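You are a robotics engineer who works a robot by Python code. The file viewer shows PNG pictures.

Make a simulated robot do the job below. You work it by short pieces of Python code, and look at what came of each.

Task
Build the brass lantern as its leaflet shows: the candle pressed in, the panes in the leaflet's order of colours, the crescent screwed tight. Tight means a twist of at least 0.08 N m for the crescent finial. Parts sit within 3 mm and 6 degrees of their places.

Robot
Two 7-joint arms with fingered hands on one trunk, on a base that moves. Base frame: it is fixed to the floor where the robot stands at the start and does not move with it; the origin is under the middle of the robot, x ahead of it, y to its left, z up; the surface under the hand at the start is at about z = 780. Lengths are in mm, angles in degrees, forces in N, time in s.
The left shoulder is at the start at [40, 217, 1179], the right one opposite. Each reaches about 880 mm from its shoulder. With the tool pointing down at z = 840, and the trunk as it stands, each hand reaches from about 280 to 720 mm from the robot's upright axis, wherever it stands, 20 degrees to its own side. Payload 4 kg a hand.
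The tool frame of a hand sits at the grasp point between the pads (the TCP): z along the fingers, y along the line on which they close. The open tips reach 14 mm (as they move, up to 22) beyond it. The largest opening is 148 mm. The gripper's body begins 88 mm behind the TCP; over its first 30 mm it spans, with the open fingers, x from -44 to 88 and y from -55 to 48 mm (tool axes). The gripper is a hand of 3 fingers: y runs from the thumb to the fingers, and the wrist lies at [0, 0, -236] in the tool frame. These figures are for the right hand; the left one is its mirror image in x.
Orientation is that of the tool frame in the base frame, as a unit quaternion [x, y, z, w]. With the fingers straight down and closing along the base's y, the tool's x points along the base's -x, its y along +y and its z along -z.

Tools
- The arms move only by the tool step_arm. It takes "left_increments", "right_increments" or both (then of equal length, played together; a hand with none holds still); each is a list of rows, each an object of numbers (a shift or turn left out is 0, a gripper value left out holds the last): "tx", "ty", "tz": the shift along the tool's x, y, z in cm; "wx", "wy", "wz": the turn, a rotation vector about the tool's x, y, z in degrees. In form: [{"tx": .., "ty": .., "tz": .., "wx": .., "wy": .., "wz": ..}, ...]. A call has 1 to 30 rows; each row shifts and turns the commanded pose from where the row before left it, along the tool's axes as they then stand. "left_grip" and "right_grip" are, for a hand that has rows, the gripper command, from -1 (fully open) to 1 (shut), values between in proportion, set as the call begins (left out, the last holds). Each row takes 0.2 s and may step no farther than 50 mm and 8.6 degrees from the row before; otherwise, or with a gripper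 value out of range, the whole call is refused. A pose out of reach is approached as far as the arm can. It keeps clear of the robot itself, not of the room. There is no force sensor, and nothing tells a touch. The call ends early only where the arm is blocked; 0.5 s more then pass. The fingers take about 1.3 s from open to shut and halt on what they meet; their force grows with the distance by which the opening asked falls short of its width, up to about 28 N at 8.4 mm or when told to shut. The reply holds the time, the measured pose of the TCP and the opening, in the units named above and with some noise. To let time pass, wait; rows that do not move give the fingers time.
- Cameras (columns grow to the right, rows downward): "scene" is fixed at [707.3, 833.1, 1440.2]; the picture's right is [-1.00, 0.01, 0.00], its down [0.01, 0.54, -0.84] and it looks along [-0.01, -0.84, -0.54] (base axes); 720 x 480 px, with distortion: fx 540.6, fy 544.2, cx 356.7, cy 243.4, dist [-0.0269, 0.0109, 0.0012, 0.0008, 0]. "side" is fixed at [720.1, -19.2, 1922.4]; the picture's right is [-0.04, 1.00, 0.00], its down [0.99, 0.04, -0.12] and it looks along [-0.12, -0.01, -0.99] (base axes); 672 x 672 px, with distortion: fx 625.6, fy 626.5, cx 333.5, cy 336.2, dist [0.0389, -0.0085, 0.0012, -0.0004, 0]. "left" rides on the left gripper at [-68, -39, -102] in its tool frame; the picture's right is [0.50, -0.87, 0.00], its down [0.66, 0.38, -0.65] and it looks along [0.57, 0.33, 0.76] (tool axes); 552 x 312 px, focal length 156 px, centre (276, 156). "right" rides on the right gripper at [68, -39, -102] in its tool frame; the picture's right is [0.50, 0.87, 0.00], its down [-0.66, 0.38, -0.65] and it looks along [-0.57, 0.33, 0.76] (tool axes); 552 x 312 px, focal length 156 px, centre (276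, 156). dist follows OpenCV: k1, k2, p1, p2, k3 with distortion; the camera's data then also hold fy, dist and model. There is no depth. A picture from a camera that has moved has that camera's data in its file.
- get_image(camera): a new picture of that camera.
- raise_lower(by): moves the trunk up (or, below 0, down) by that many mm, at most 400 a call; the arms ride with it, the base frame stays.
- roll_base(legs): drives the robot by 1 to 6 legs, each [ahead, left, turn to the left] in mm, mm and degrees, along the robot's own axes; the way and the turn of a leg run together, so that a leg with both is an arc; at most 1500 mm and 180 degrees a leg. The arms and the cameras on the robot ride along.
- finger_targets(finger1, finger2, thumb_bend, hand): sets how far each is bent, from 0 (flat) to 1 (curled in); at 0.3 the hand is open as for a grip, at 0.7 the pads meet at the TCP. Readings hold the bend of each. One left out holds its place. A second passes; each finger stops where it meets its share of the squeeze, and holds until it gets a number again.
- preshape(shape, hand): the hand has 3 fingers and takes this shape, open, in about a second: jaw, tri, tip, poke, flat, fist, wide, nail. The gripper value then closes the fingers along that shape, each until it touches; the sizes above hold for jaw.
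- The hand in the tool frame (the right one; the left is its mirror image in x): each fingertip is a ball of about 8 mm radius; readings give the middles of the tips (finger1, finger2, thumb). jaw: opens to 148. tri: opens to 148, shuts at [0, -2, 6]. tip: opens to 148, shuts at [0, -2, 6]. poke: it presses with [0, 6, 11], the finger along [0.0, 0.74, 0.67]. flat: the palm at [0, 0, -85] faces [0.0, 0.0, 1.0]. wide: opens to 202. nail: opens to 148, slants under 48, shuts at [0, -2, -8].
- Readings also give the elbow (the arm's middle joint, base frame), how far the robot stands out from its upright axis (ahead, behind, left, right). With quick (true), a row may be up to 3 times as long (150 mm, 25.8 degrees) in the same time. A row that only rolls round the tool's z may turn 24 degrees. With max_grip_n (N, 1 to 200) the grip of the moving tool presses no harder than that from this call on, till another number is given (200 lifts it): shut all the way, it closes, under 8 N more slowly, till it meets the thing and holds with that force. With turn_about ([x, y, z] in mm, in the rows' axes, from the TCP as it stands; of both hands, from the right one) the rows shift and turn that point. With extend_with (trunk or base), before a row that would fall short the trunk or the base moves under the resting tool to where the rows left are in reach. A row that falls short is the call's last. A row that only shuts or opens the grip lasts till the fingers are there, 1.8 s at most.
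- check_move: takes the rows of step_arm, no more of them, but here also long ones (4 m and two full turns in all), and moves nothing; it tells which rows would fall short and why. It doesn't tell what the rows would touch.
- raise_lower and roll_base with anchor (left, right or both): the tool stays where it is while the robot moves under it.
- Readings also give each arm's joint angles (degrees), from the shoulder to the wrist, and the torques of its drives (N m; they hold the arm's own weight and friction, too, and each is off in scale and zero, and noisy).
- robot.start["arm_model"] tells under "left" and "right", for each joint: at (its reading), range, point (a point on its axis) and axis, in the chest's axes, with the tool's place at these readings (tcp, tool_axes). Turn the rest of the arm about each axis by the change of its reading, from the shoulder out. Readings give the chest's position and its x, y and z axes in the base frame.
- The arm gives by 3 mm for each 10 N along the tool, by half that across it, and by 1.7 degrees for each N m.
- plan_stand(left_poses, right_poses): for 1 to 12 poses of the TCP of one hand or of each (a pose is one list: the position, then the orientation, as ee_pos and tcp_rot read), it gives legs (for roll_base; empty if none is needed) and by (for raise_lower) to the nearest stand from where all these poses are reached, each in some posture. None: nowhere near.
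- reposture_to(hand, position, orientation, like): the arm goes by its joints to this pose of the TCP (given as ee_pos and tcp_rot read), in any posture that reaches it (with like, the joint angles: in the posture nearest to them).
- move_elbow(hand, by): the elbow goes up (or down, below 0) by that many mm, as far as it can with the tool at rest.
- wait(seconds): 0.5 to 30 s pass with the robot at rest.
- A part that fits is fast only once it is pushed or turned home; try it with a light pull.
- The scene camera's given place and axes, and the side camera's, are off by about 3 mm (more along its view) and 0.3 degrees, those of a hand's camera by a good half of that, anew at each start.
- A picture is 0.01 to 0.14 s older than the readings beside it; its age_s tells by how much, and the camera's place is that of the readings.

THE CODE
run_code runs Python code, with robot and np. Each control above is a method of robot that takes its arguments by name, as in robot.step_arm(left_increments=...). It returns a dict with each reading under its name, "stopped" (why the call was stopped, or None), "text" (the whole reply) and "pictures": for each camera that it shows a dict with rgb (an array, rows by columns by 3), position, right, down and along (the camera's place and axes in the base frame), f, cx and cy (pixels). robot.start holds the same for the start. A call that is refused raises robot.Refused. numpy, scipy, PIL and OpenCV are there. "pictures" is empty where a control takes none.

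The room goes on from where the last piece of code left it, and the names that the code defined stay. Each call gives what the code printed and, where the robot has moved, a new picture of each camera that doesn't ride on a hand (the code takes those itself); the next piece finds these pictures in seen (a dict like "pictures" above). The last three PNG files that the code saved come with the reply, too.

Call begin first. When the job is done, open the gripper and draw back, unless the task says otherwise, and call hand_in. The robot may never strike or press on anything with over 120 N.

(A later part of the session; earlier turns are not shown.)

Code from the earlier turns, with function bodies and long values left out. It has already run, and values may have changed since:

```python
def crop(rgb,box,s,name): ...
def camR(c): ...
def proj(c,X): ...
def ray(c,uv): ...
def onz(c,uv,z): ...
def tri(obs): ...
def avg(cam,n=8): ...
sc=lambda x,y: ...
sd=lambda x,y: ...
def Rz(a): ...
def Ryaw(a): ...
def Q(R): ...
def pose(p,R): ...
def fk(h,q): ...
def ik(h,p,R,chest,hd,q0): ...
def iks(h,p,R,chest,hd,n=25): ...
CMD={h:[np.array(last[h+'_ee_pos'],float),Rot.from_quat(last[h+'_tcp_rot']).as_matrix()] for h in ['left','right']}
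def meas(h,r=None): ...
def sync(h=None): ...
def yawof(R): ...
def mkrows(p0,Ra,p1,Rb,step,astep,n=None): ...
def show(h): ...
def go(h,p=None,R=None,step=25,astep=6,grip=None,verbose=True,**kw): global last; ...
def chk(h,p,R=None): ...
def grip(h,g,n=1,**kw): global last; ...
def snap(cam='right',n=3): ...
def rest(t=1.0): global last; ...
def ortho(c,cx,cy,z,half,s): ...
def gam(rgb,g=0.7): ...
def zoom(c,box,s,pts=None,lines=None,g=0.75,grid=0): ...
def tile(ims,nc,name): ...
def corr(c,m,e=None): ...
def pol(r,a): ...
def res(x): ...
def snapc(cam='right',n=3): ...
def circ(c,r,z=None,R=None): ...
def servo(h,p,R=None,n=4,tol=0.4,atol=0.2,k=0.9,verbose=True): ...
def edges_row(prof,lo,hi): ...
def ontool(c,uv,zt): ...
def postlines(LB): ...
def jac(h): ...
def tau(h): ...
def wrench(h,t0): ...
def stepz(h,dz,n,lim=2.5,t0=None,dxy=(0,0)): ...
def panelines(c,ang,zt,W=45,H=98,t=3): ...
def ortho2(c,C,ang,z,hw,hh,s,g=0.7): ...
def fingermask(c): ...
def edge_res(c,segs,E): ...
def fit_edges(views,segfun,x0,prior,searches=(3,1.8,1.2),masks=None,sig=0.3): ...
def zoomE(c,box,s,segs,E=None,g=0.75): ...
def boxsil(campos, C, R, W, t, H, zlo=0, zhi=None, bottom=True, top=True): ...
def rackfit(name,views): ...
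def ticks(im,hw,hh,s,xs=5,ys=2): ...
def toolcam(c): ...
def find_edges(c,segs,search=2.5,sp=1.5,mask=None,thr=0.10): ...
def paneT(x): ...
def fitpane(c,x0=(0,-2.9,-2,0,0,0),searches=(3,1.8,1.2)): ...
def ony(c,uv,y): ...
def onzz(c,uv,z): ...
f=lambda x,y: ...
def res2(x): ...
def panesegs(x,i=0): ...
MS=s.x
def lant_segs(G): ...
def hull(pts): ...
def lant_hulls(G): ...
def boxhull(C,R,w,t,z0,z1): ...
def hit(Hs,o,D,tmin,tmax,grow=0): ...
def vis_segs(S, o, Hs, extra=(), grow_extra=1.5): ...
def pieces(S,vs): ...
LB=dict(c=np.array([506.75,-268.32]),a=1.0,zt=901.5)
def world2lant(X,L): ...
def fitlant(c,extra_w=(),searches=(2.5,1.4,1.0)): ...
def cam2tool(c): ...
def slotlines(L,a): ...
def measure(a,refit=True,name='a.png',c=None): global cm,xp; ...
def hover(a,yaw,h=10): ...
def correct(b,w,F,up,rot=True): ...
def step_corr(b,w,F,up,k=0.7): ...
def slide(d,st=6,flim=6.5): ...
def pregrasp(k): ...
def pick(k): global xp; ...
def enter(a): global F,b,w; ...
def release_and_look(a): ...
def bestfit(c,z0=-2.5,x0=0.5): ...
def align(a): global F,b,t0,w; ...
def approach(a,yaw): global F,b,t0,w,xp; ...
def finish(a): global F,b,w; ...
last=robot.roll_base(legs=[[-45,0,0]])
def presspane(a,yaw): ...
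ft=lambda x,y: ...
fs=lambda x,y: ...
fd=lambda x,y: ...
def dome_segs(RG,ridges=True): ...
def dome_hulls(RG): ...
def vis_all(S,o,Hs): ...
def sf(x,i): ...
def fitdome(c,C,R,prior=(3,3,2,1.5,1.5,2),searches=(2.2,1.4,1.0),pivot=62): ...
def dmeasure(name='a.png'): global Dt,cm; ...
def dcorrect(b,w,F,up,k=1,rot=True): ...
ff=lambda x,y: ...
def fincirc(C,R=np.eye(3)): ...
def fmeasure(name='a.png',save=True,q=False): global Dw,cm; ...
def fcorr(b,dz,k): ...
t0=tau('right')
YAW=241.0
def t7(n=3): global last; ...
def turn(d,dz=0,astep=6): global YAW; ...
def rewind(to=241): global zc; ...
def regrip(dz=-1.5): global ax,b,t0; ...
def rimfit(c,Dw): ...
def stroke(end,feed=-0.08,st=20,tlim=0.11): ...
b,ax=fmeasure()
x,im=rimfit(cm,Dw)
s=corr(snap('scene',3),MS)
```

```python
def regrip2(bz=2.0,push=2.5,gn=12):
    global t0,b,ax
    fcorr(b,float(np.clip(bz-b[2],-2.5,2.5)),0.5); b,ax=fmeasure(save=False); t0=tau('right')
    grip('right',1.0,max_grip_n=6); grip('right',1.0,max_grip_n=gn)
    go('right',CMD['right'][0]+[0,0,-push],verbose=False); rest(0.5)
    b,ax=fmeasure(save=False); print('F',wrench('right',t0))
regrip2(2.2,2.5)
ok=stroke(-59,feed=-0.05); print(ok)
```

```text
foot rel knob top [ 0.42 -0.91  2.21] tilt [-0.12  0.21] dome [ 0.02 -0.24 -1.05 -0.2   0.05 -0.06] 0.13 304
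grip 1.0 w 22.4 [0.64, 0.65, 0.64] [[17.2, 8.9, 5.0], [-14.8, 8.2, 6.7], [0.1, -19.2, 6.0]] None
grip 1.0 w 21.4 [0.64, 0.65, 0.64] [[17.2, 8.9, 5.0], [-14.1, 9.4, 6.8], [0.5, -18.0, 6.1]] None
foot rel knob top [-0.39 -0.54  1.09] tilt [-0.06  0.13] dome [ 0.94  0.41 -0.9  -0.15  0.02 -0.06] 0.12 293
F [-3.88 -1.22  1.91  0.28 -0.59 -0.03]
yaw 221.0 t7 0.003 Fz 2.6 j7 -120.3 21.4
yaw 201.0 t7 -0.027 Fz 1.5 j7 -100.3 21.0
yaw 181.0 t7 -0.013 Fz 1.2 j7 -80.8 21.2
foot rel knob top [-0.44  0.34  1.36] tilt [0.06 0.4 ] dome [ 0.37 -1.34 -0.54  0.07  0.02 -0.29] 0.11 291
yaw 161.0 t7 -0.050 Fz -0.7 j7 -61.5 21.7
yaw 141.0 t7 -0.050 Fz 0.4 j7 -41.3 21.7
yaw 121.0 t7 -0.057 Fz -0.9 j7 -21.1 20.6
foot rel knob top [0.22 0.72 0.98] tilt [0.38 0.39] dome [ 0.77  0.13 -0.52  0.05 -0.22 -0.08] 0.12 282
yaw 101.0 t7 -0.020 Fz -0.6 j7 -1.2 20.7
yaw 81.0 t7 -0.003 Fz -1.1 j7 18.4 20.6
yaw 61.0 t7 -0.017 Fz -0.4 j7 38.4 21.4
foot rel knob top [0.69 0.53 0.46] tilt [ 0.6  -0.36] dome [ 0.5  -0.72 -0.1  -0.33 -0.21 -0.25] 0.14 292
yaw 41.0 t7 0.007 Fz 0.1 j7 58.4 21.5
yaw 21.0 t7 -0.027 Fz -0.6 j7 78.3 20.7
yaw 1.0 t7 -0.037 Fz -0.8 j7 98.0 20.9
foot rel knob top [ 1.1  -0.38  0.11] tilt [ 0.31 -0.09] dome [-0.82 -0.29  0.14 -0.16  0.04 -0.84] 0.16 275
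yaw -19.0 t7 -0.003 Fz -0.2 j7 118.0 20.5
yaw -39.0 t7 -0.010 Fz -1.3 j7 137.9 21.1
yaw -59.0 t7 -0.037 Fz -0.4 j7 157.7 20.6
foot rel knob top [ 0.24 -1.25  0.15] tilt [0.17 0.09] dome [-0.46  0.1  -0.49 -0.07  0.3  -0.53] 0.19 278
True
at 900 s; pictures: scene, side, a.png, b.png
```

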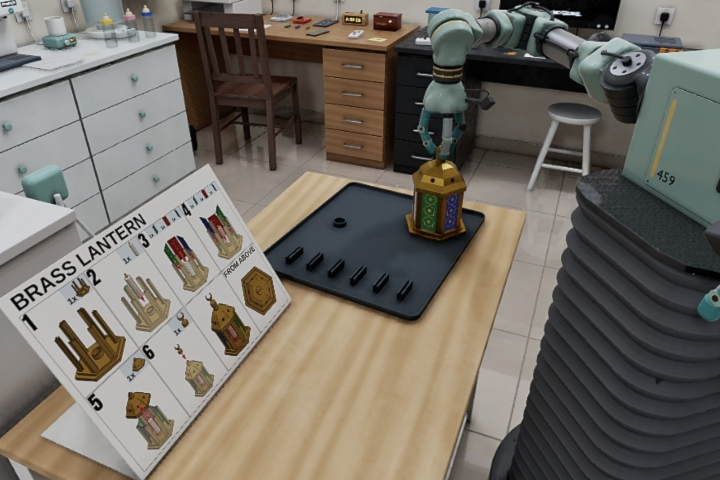

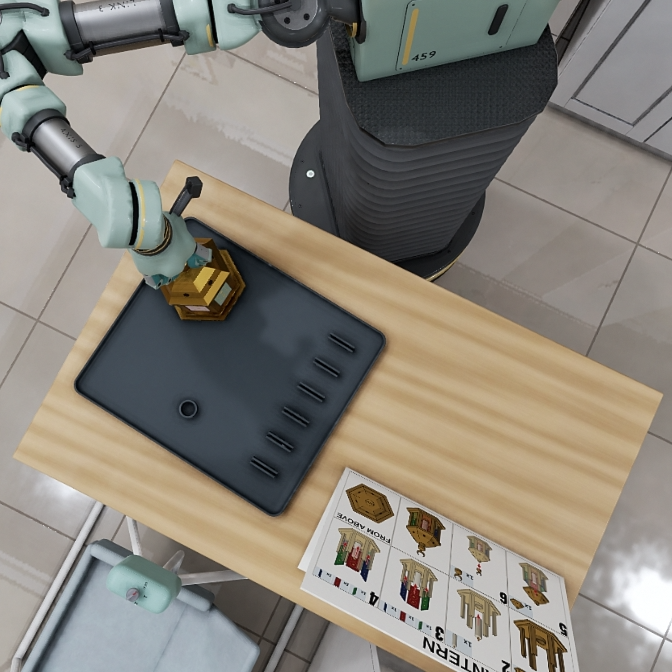

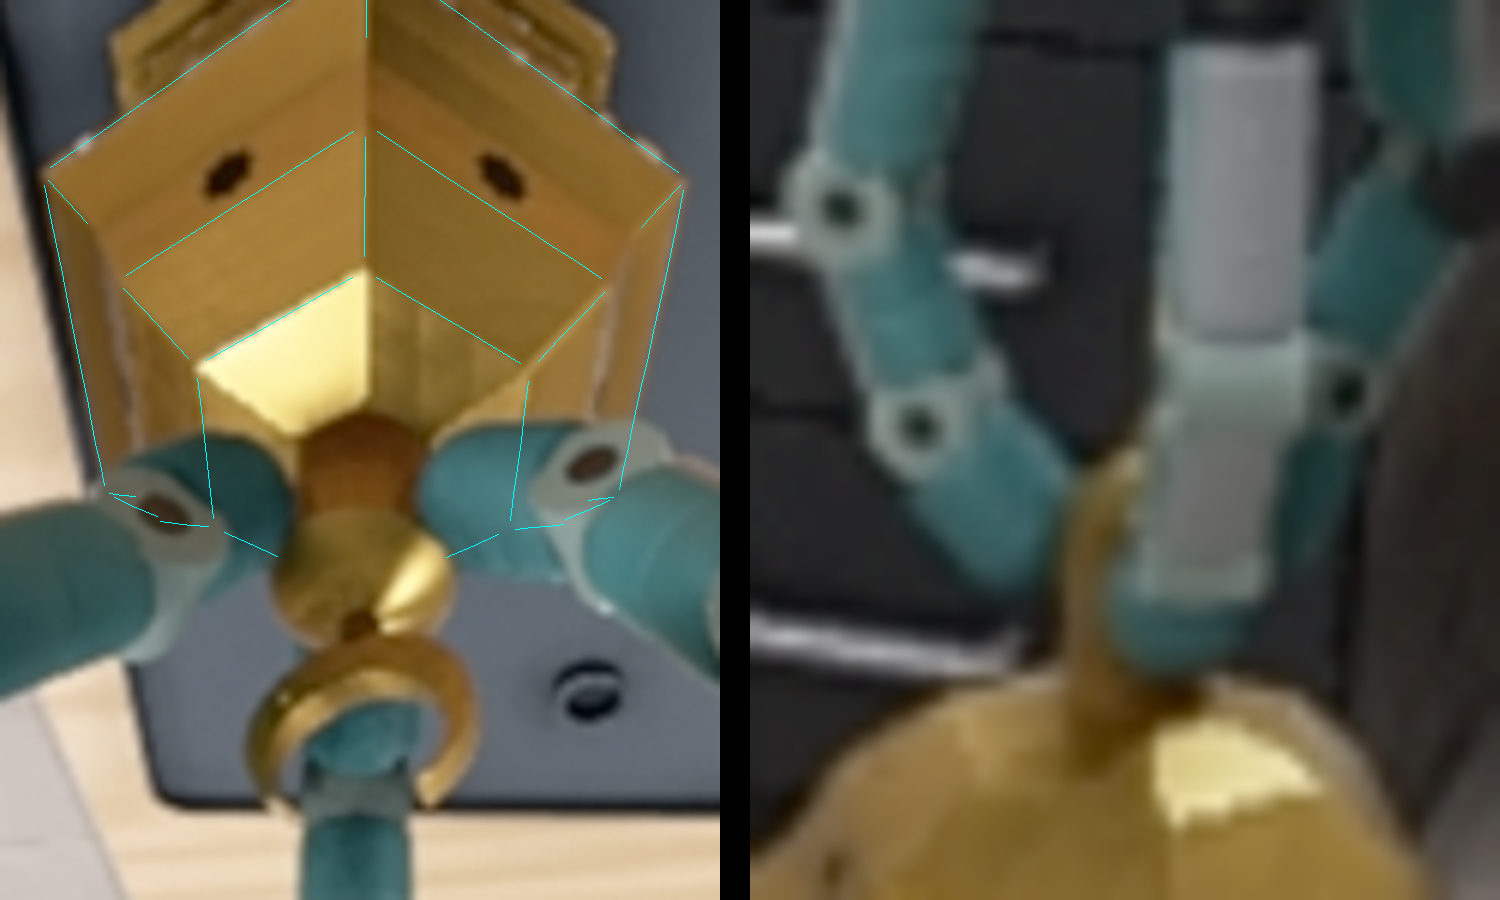

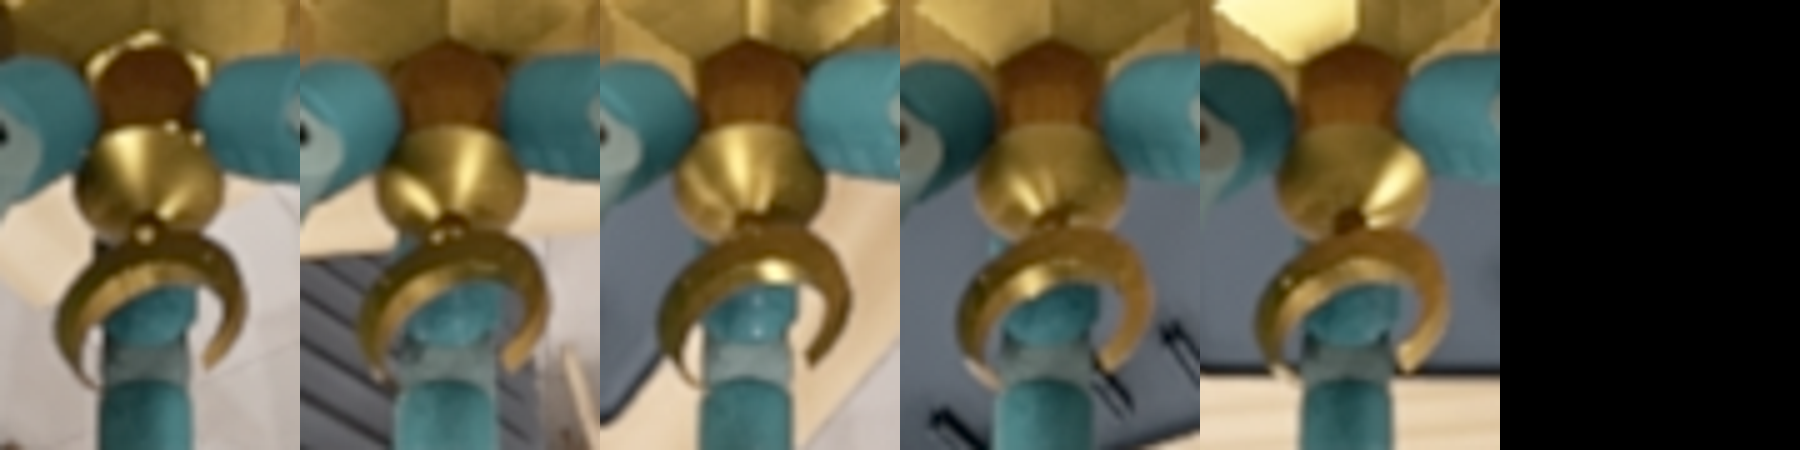

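```python
def rw():
    global b,ax
    rewind()
    b,ax=fmeasure()
    x,im=rimfit(cm,Dw)
    s=corr(snap('scene',3),MS)
    tile([im,zoom(s,(415,115,465,175),15)],2,'c.png')
    print(CMD['right'][0]); return x
x=rw()
```

```text
grip 0.25 w 54.2 [0.55, 0.55, 0.55] [[30.9, 17.9, 7.0], [-30.9, 17.9, 5.3], [0.1, -36.4, 6.2]] None
foot rel knob top [ 0.98 -0.17  1.41] tilt [0.21 0.23] dome [-0.99  0.06 -1.18 -0.08  0.14 -0.53] 0.14 299
rim [86.17 12.83 -0.14  0.02] 0.14 38
[ 505.95 -266.99  978.69]
at 910 s; pictures: scene, side, a.png, c.png
```

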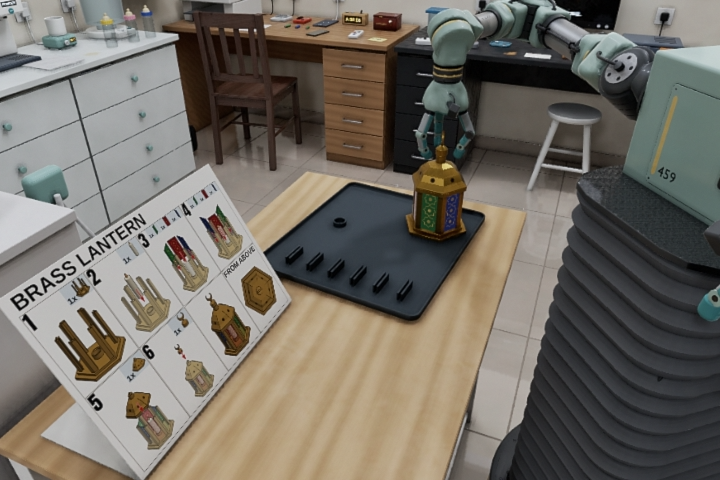

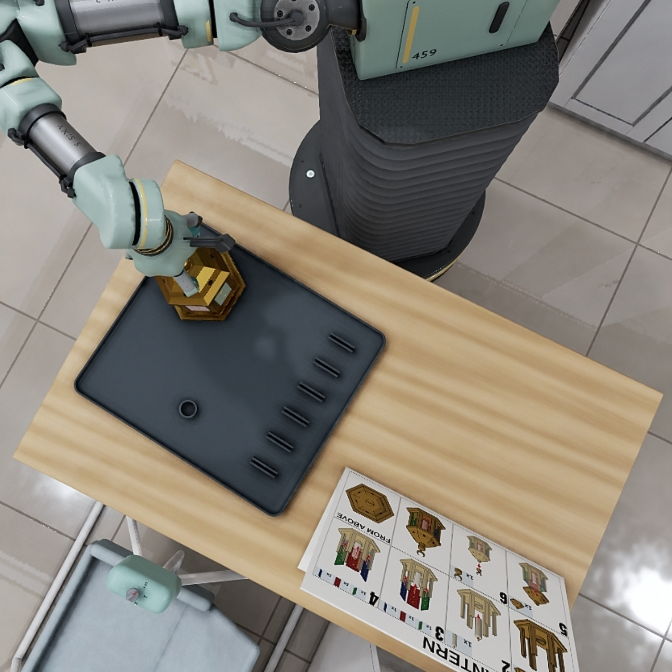

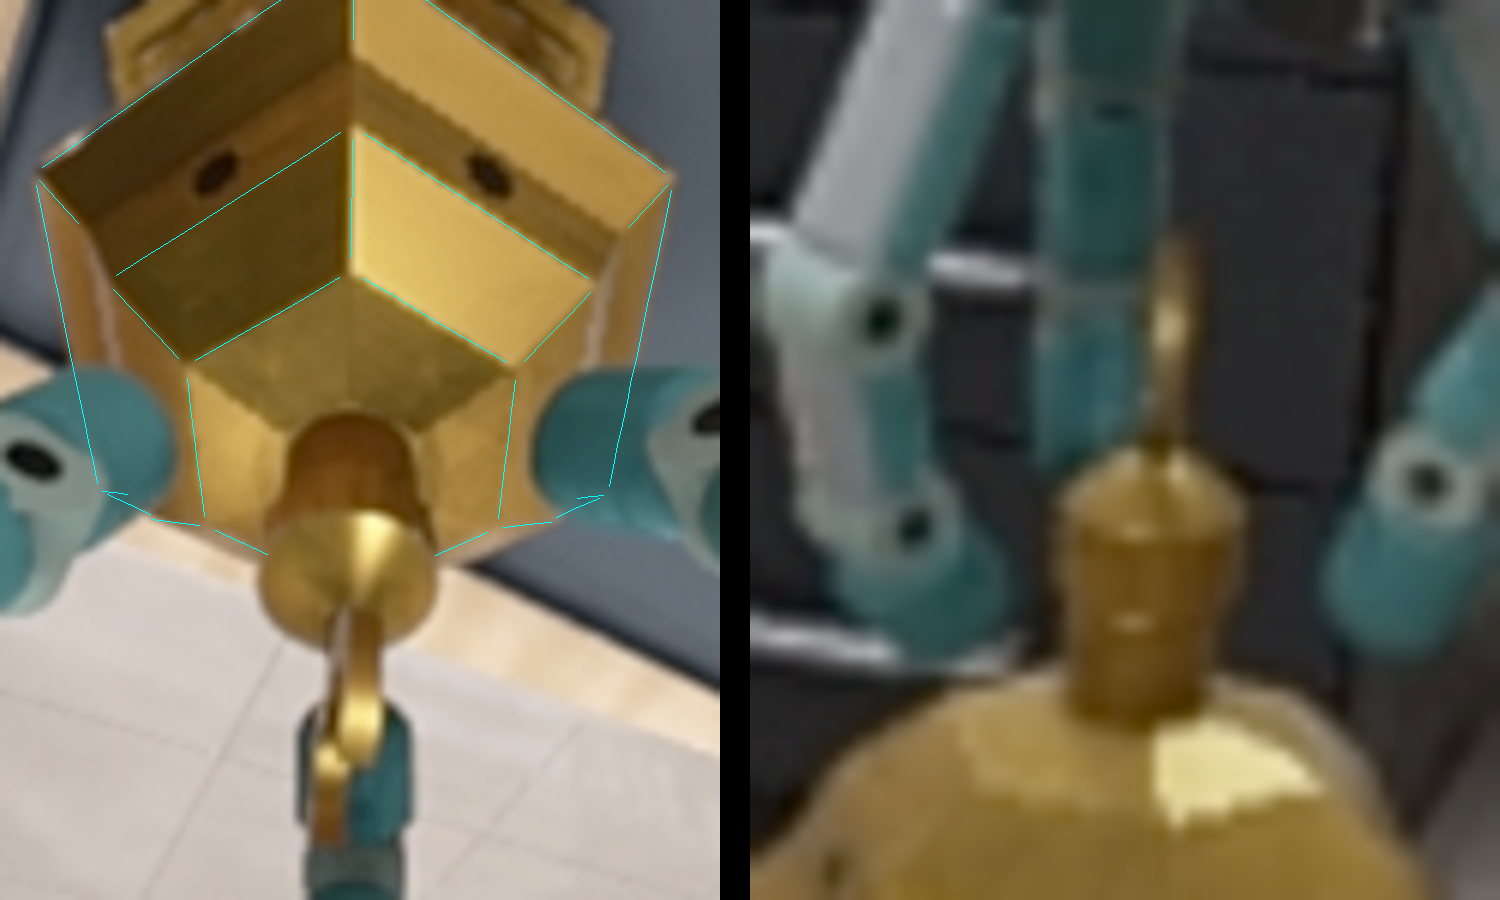

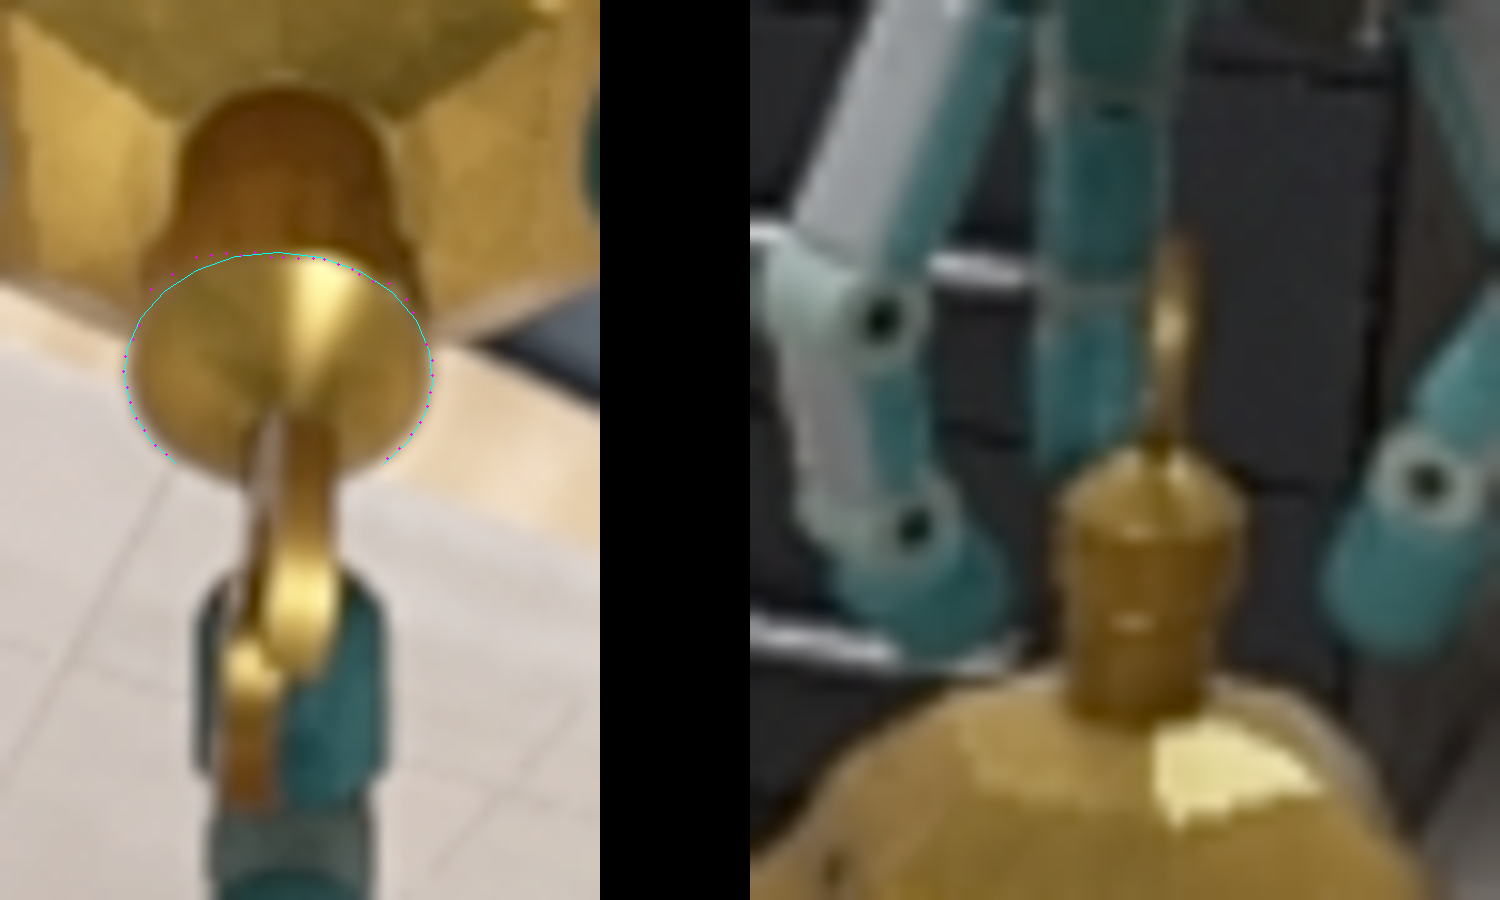

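```python
regrip2(2.0,3.0)
ok=stroke(-59,feed=-0.05,st=15,tlim=0.08); print(ok)
if ok: x=rw()
```

```text
foot rel knob top [0.41 0.05 1.3 ] tilt [0.3  0.32] dome [-0.59  1.14 -0.6  -0.12  0.04 -0.44] 0.15 339
grip 1.0 w 18.2 [0.64, 0.64, 0.66] [[17.1, 10.2, 5.5], [-16.1, 9.7, 6.8], [-0.3, -17.3, 5.6]] None
grip 1.0 w 18.4 [0.64, 0.65, 0.65] [[16.7, 10.7, 4.6], [-15.5, 8.8, 6.0], [-0.3, -17.3, 5.6]] None
foot rel knob top [-0.18 -0.23  0.18] tilt [0.3  0.29] dome [-0.77  0.31 -0.84 -0.17  0.03  0.37] 0.13 293
F [ 0.76 -1.43  3.11  0.2   0.35  0.02]
yaw 226.0 t7 -0.013 Fz 3.6 j7 -123.7 19.6
yaw 211.0 t7 0.017 Fz 3.2 j7 -109.0 19.4
yaw 196.0 t7 0.020 Fz 3.5 j7 -93.8 19.5
yaw 181.0 t7 -0.020 Fz 3.7 j7 -79.0 19.5
foot rel knob top [-0.32 -0.23  0.1 ] tilt [0.18 0.29] dome [-1.75  0.09 -0.89  0.12  0.06  0.08] 0.11 295
yaw 166.0 t7 -0.017 Fz 3.5 j7 -64.0 19.0
yaw 151.0 t7 -0.040 Fz 2.8 j7 -49.3 19.4
yaw 136.0 t7 0.013 Fz 2.7 j7 -34.4 19.5
yaw 121.0 t7 0.000 Fz 3.0 j7 -19.8 19.5
foot rel knob top [-0.88  0.31 -0.63] tilt [0.28 0.43] dome [ 0.48 -0.25 -0.7   0.04 -0.08  0.1 ] 0.14 283
yaw 106.0 t7 -0.010 Fz 2.9 j7 -4.9 19.6
yaw 91.0 t7 -0.007 Fz 2.7 j7 9.9 19.6
yaw 76.0 t7 -0.040 Fz 2.4 j7 25.3 20.0
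yaw 61.0 t7 -0.047 Fz 0.3 j7 39.8 19.4
foot rel knob top [-0.03  0.79 -0.15] tilt [ 0.2  -0.36] dome [-0.44 -0.32  0.51 -0.47 -0.11 -0.36] 0.14 301
yaw 46.0 t7 -0.013 Fz 1.8 j7 54.7 19.9
yaw 31.0 t7 0.000 Fz 0.9 j7 69.3 19.2
yaw 16.0 t7 -0.020 Fz 0.1 j7 84.3 19.4
yaw 1.0 t7 -0.003 Fz 0.8 j7 99.4 19.3
foot rel knob top [ 0.31  0.6  -0.97] tilt [-0.35 -0.22] dome [-0.38 -0.85 -0.42 -0.41  0.5  -0.17] 0.13 270
yaw -14.0 t7 0.050 Fz -0.0 j7 114.0 19.3
yaw -29.0 t7 0.047 Fz 1.9 j7 128.8 18.1
yaw -44.0 t7 0.093 Fz 4.4 j7 143.4 19.4
foot rel knob top [ 0.86 -5.02 -1.73] tilt [ 0.91 -1.31] dome [-0.81  1.98  1.52 -1.45 -0.42 -1.62] 0.12 283
False
at 955 s; pictures: scene, side, a.png, b.png
```

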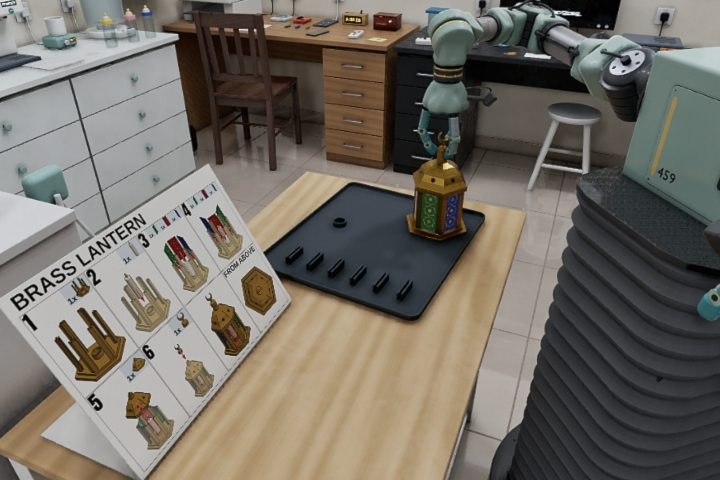

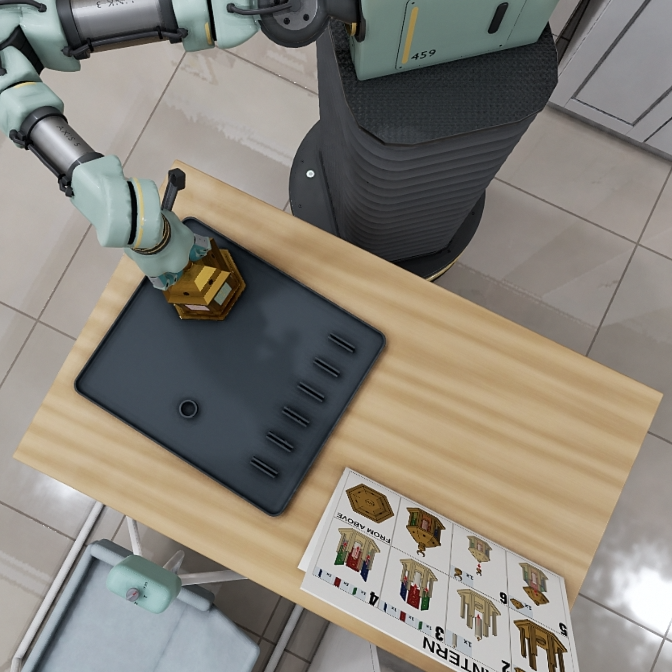

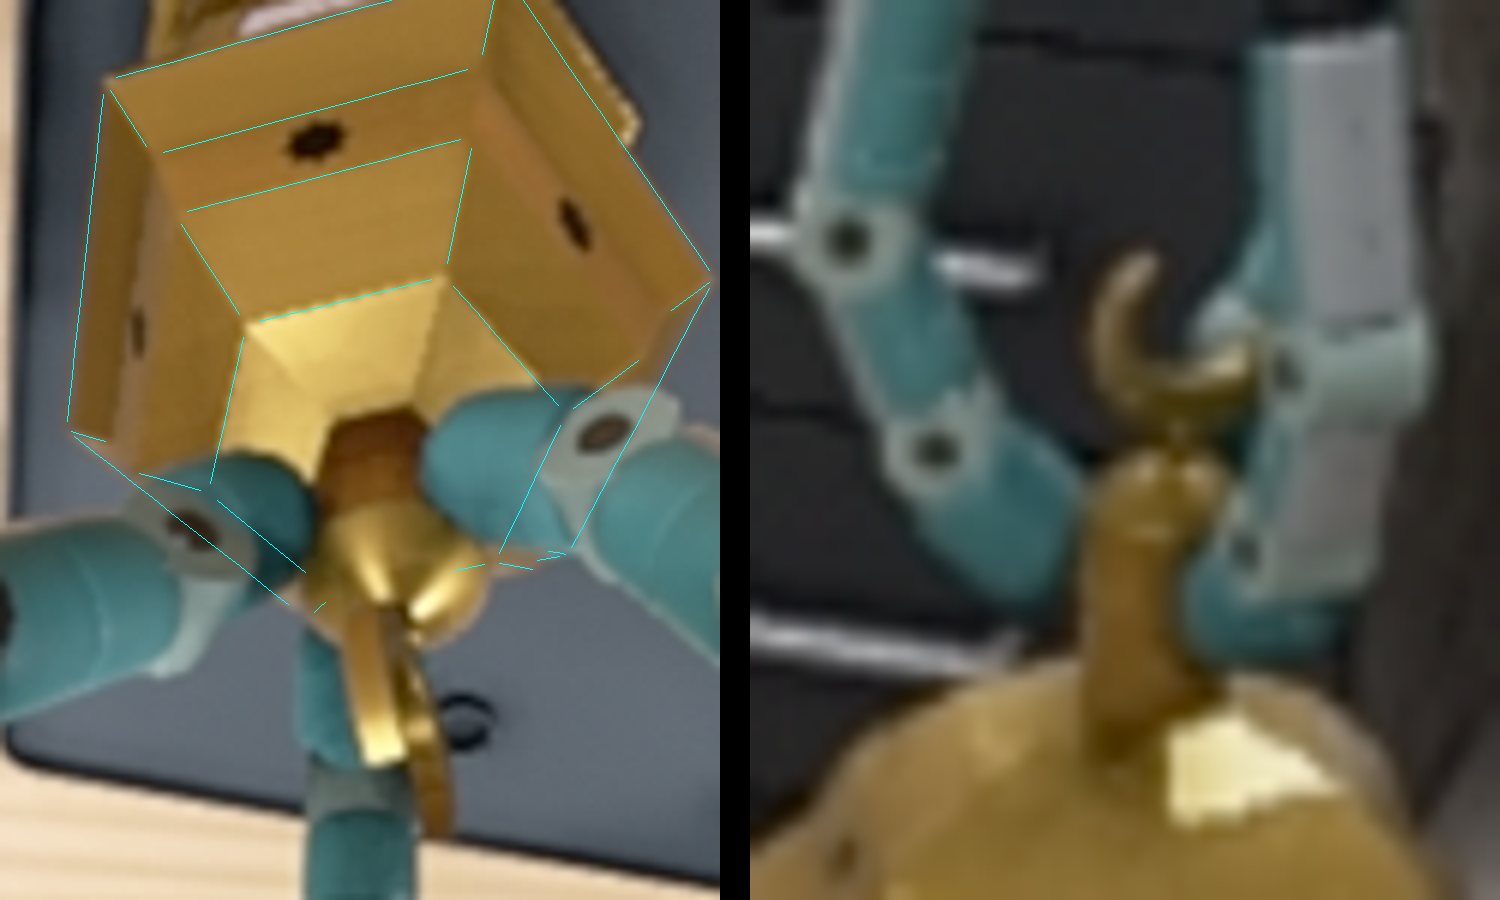

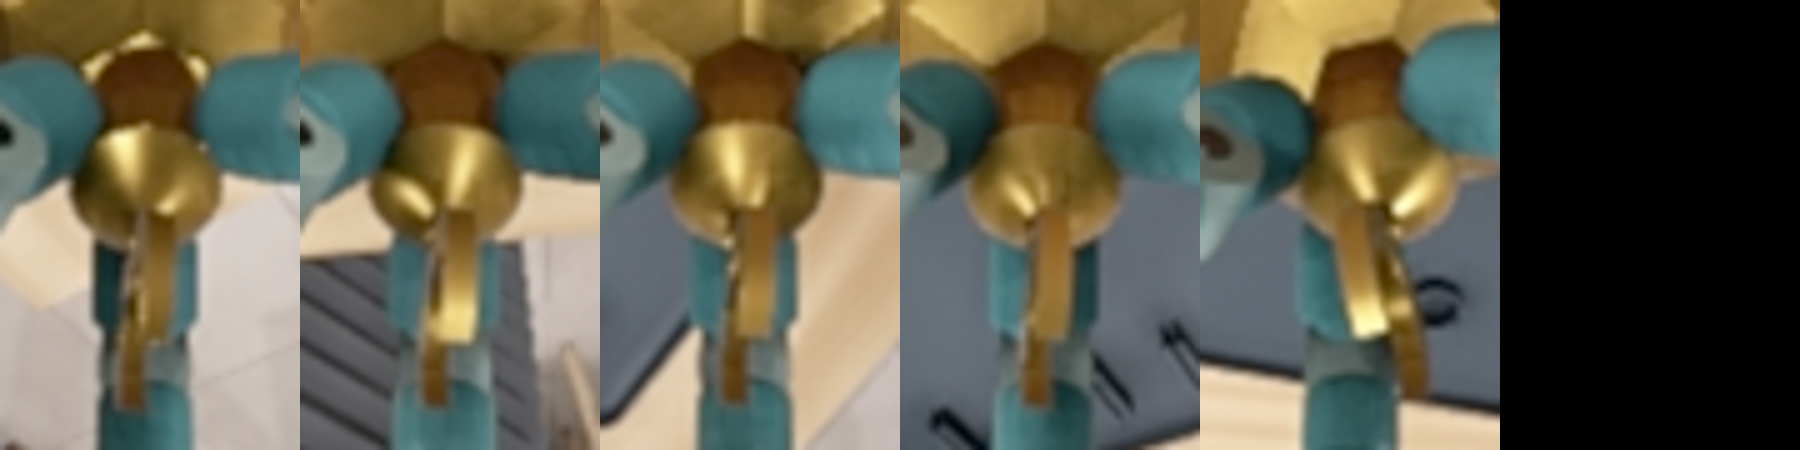

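```python
print('t7',t7(10), wrench('right',t0))
grip('right',1.0,max_grip_n=4)
grip('right',0.25,n=3)
rest(0.6)
print('t7 free',t7(10))
b,ax=fmeasure()
x,im=rimfit(cm,Dw)
s=corr(snap('scene',3),MS)
tile([im,zoom(s,(395,115,485,250),7)],2,'c.png')
```

```text
t7 0.06200000000000001 [ -3.32 -10.     2.81   1.13  -0.83   0.09]
grip 1.0 w 18.9 [0.63, 0.66, 0.66] [[19.7, 8.9, 5.9], [-14.6, 7.5, 5.6], [-0.5, -15.5, 5.6]] None
grip 0.25 w 54.2 [0.55, 0.55, 0.55] [[30.7, 17.6, 6.6], [-31.0, 18.0, 6.1], [0.1, -36.2, 6.1]] None
t7 free -0.039
foot rel knob top [ 0.83 -1.54 -1.03] tilt [0.51 0.03] dome [-1.85  1.97 -1.76  0.06  0.02 -1.39] 0.13 278
rim [85.63 12.96 -0.   -0.01] 0.25 39
at 968 s; pictures: scene, side, a.png, c.png
```

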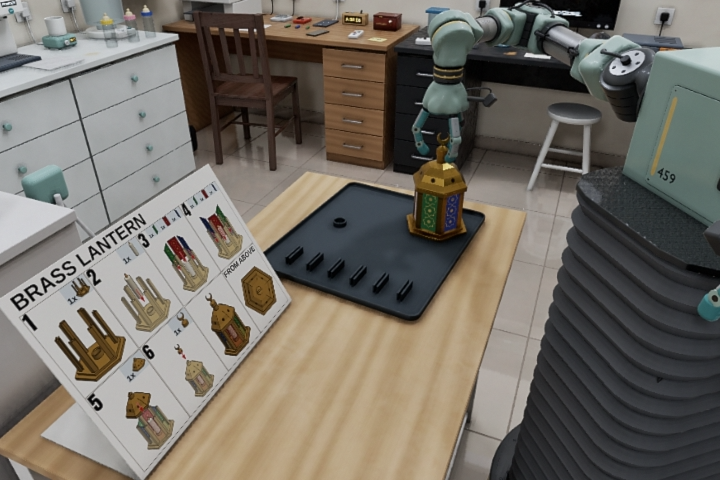

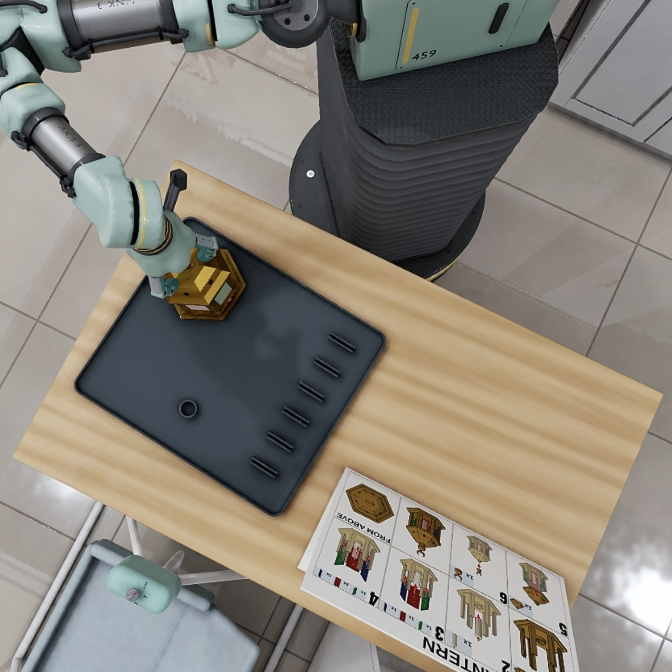

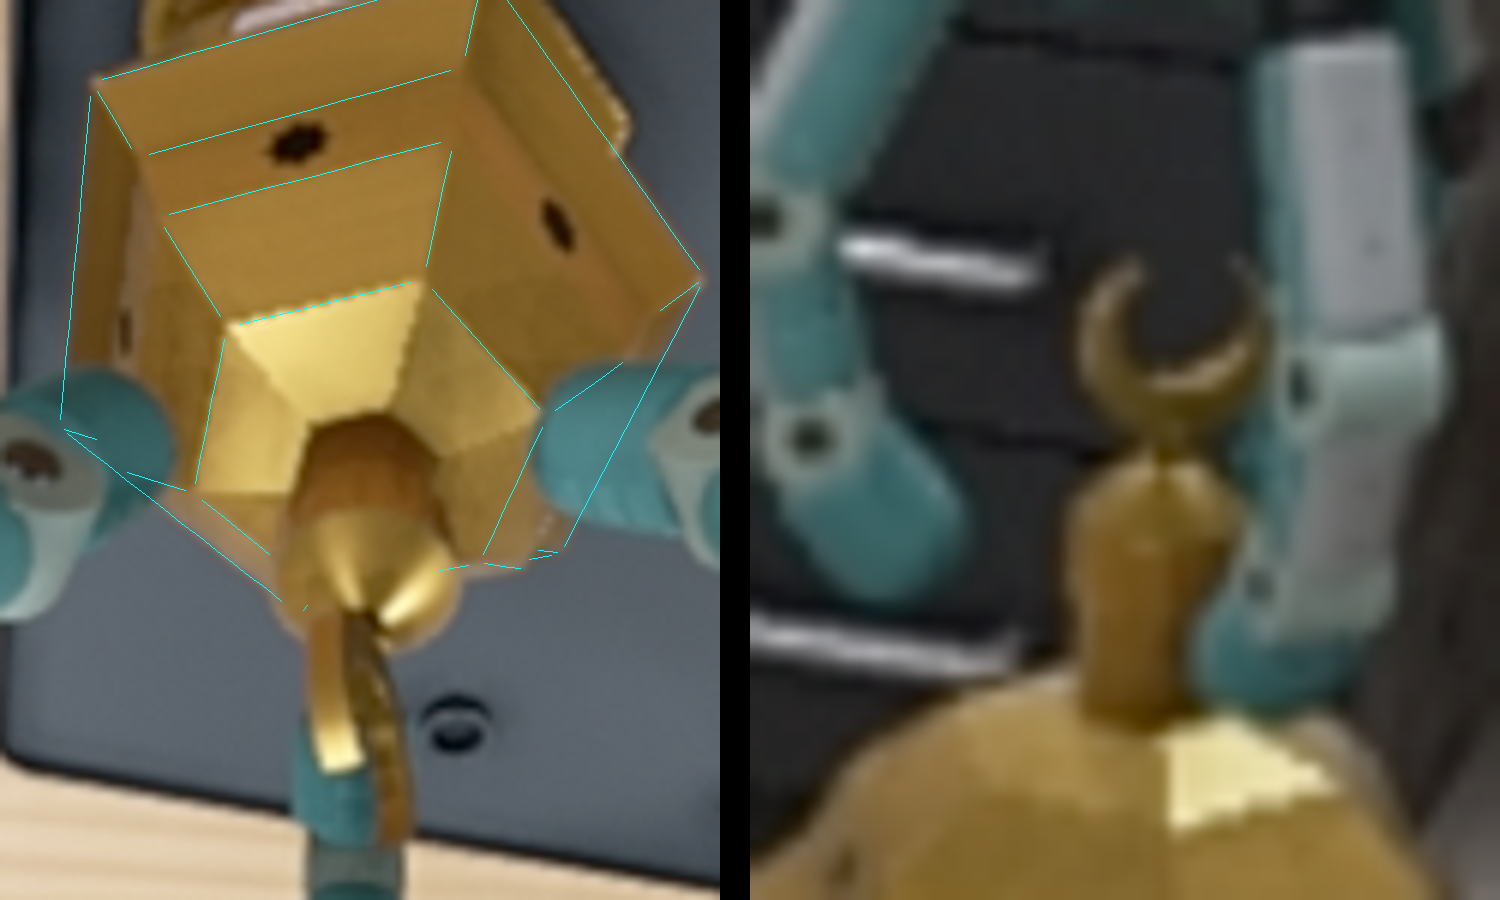

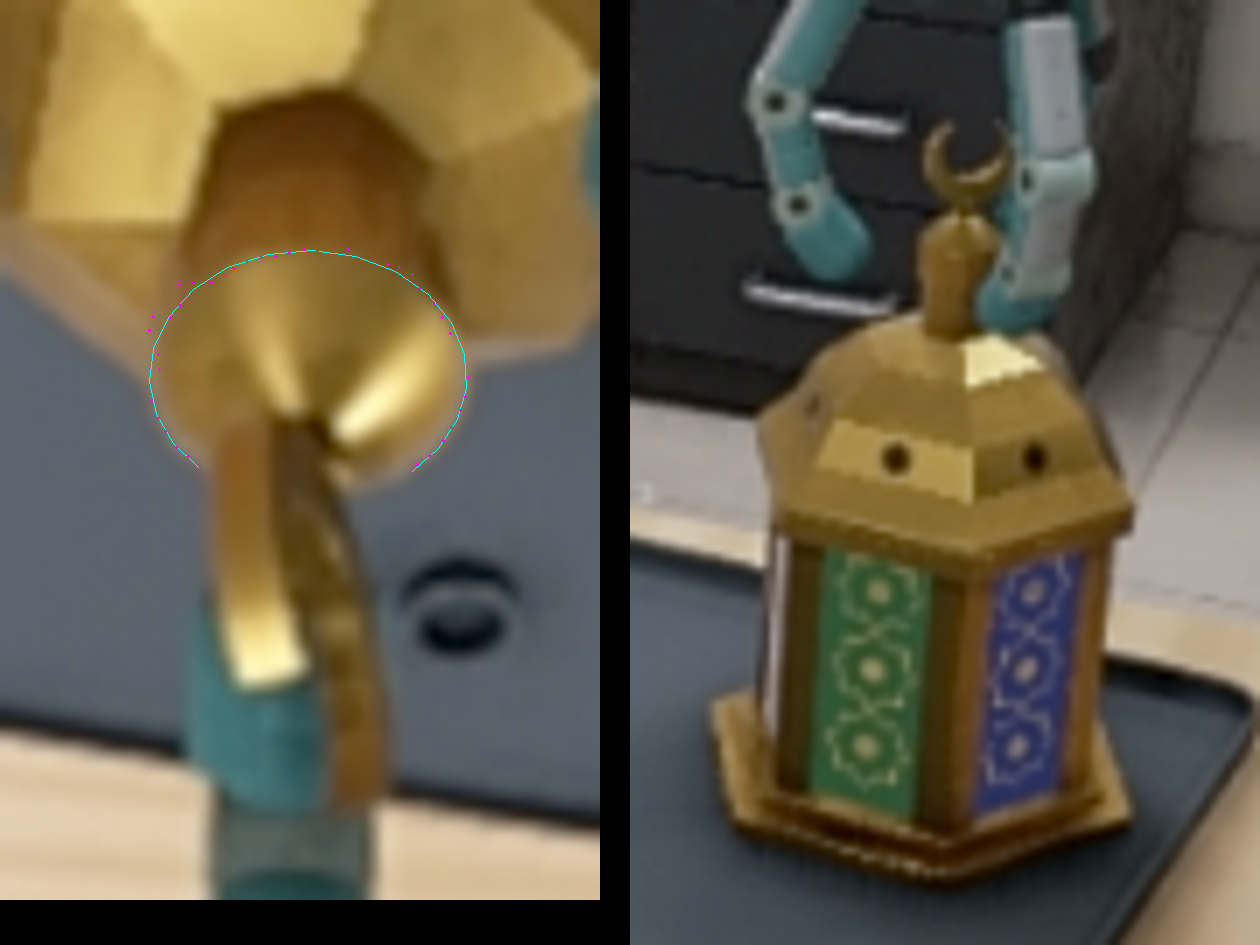

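```python
rewind(121)
b,ax=fmeasure(save=False)
fcorr(b,float(np.clip(1.2-b[2],-2.5,2.5)),0.7)
b,ax=fmeasure(save=False)
if np.hypot(b[0],b[1])>0.6:
    fcorr(b,0,0.7); b,ax=fmeasure(save=False)
x,im=rimfit(cm,Dw)
im0=zoom(cm,(246,110,306,200),8)
# establish the free wrist torque after a clockwise move
turn(4); turn(-4); base7=t7(14); print('base',base7,YAW)
b,ax=fmeasure()
```

```text
grip 0.25 w 54.2 [0.55, 0.55, 0.55] [[30.7, 17.6, 6.6], [-31.0, 18.0, 6.1], [0.1, -36.2, 6.1]] None
foot rel knob top [-2.31  1.18 -6.65] tilt [-0.39 -1.08] dome [ 0.59 -1.12  5.58 -1.62  0.74  0.47] 0.26 202
foot rel knob top [ 5.31 -3.73  1.63] tilt [ 4.38 -1.57] dome [ 0.92 -0.42 -0.48 -2.11 -4.06 -0.92] 0.23 242
foot rel knob top [-0.67 -0.32  2.4 ] tilt [0.69 0.4 ] dome [-1.98  1.5  -1.02 -0.05 -0.3  -1.21] 0.13 281
rim [84.93 12.98  0.07  0.04] 0.14 40
base -0.02142857142857143 121.0
foot rel knob top [-0.53 -0.37  2.62] tilt [ 0.49 -0.  ] dome [-1.82  2.23 -0.83 -0.06 -0.23 -1.59] 0.14 278
at 985 s; pictures: scene, side, a.png
```

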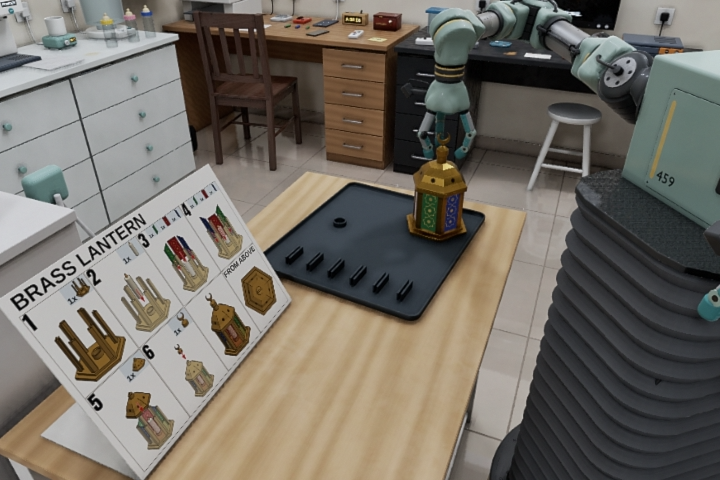

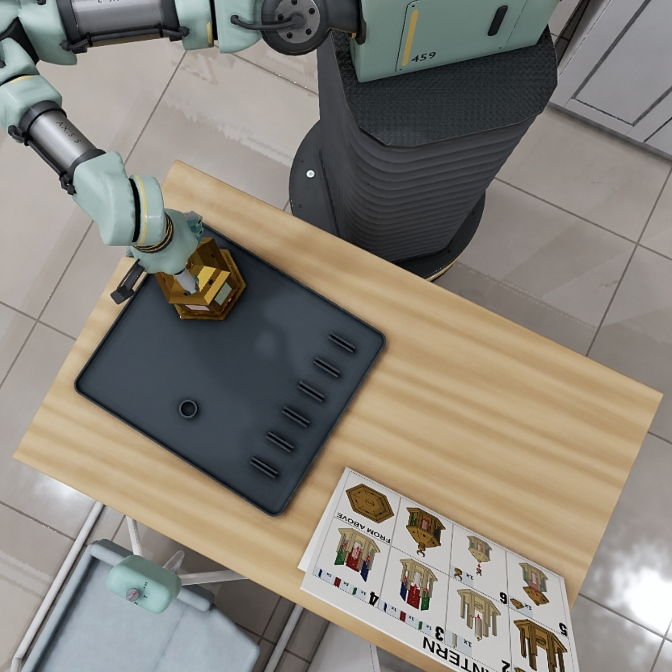

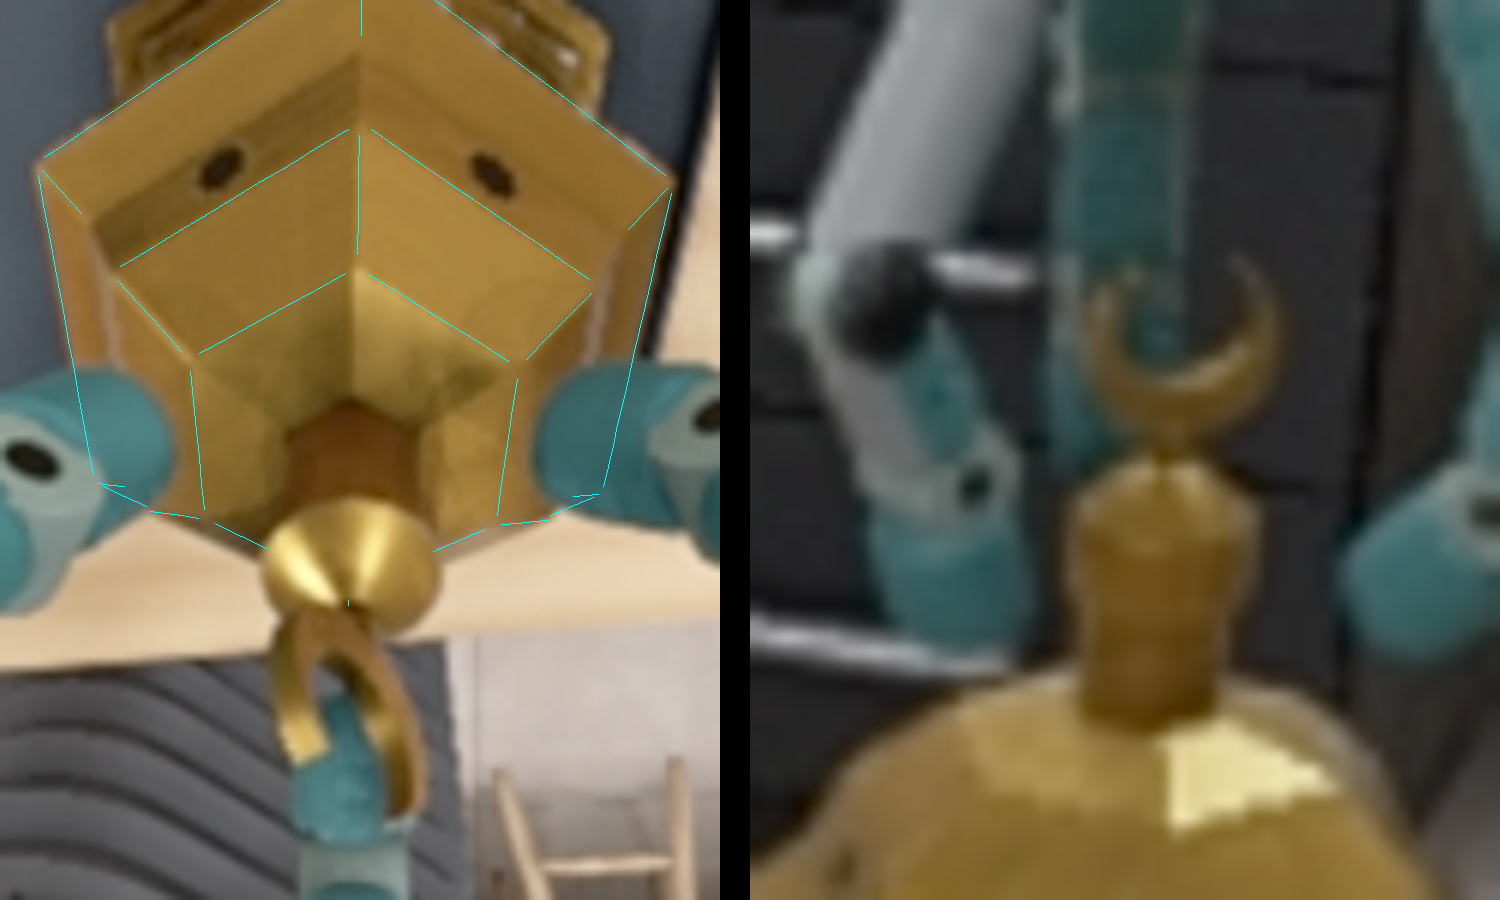

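```python
LB_old=dict(LB)
LB['c']=np.array(LB['c'])+np.array([-1.8,1.9]); LB['a']=LB['a']-1.4
b,ax=fmeasure(save=False)
fcorr(b,-0.8,0.6); b,ax=fmeasure(save=False)
t0=np.mean([ (rest(0.5),tau('right'))[1] for i in range(4)],0)
im0=zoom(cm,(246,110,306,200),5)
grip('right',1.0,max_grip_n=6); grip('right',1.0,max_grip_n=12)
go('right',CMD['right'][0]+[0,0,-2.0],verbose=False)
grip('right',1.0,max_grip_n=20)
b,ax=fmeasure(save=False)
def wavg(n=4):
    global last
    T=np.mean([ (rest(0.5),tau('right'))[1] for i in range(n)],0)
    J=jac('right'); W=np.diag(1/np.array([1,1,.7,.5,.15,.15,.1]))
    return -np.linalg.lstsq(W@J.T,W@(T-t0),rcond=None)[0],T[6]
for i in range(4):
    F,T=wavg(3); print(F,T)
    if F[2]>7: break
    go('right',CMD['right'][0]+[0,0,-1.0],verbose=False)
b,ax=fmeasure(); print(wavg(6))
```

```text
foot rel knob top [-0.52 -0.4   2.64] tilt [0.48 0.  ] dome [-0.03  0.37 -0.86 -0.06 -0.22 -0.23] 0.14 278
foot rel knob top [-0.2  -0.24  2.44] tilt [ 0.41 -0.01] dome [-0.14  0.31 -0.86 -0.06 -0.15 -0.03] 0.15 275
grip 1.0 w 19.8 [0.64, 0.65, 0.65] [[16.1, 9.7, 5.6], [-15.1, 9.0, 6.2], [-0.4, -18.3, 6.0]] None
grip 1.0 w 20.7 [0.65, 0.65, 0.64] [[16.0, 8.9, 5.6], [-14.6, 9.2, 5.8], [-0.4, -18.3, 6.0]] None
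grip 1.0 w 20.0 [0.65, 0.66, 0.64] [[15.0, 9.2, 5.0], [-14.6, 9.2, 5.8], [-0.6, -17.5, 5.4]] None
foot rel knob top [-0.44  0.03  0.4 ] tilt [0.27 0.11] dome [ 0.73 -0.92  0.05  0.04 -0.03  1.31] 0.12 281
[-1.23 -1.54  2.17  0.09 -0.01 -0.03] -0.05666666666666667
[-2.53 -3.99  2.85  0.49 -0.27 -0.01] -0.03
[-0.8  -1.63  3.95 -0.32  0.17 -0.02] -0.04
[-1.02 -2.92  6.9  -0.17  0.12 -0.03] -0.05000000000000001
foot rel knob top [-0.75  0.08 -0.11] tilt [0.14 0.18] dome [ 0.32  0.59 -0.25  0.08 -0.14  1.26] 0.11 285
(array([-0.24, -2.86,  7.56, -0.27,  0.29, -0.02]), np.float64(-0.03833333333333334))
at 1002 s; pictures: scene, side, a.png
```

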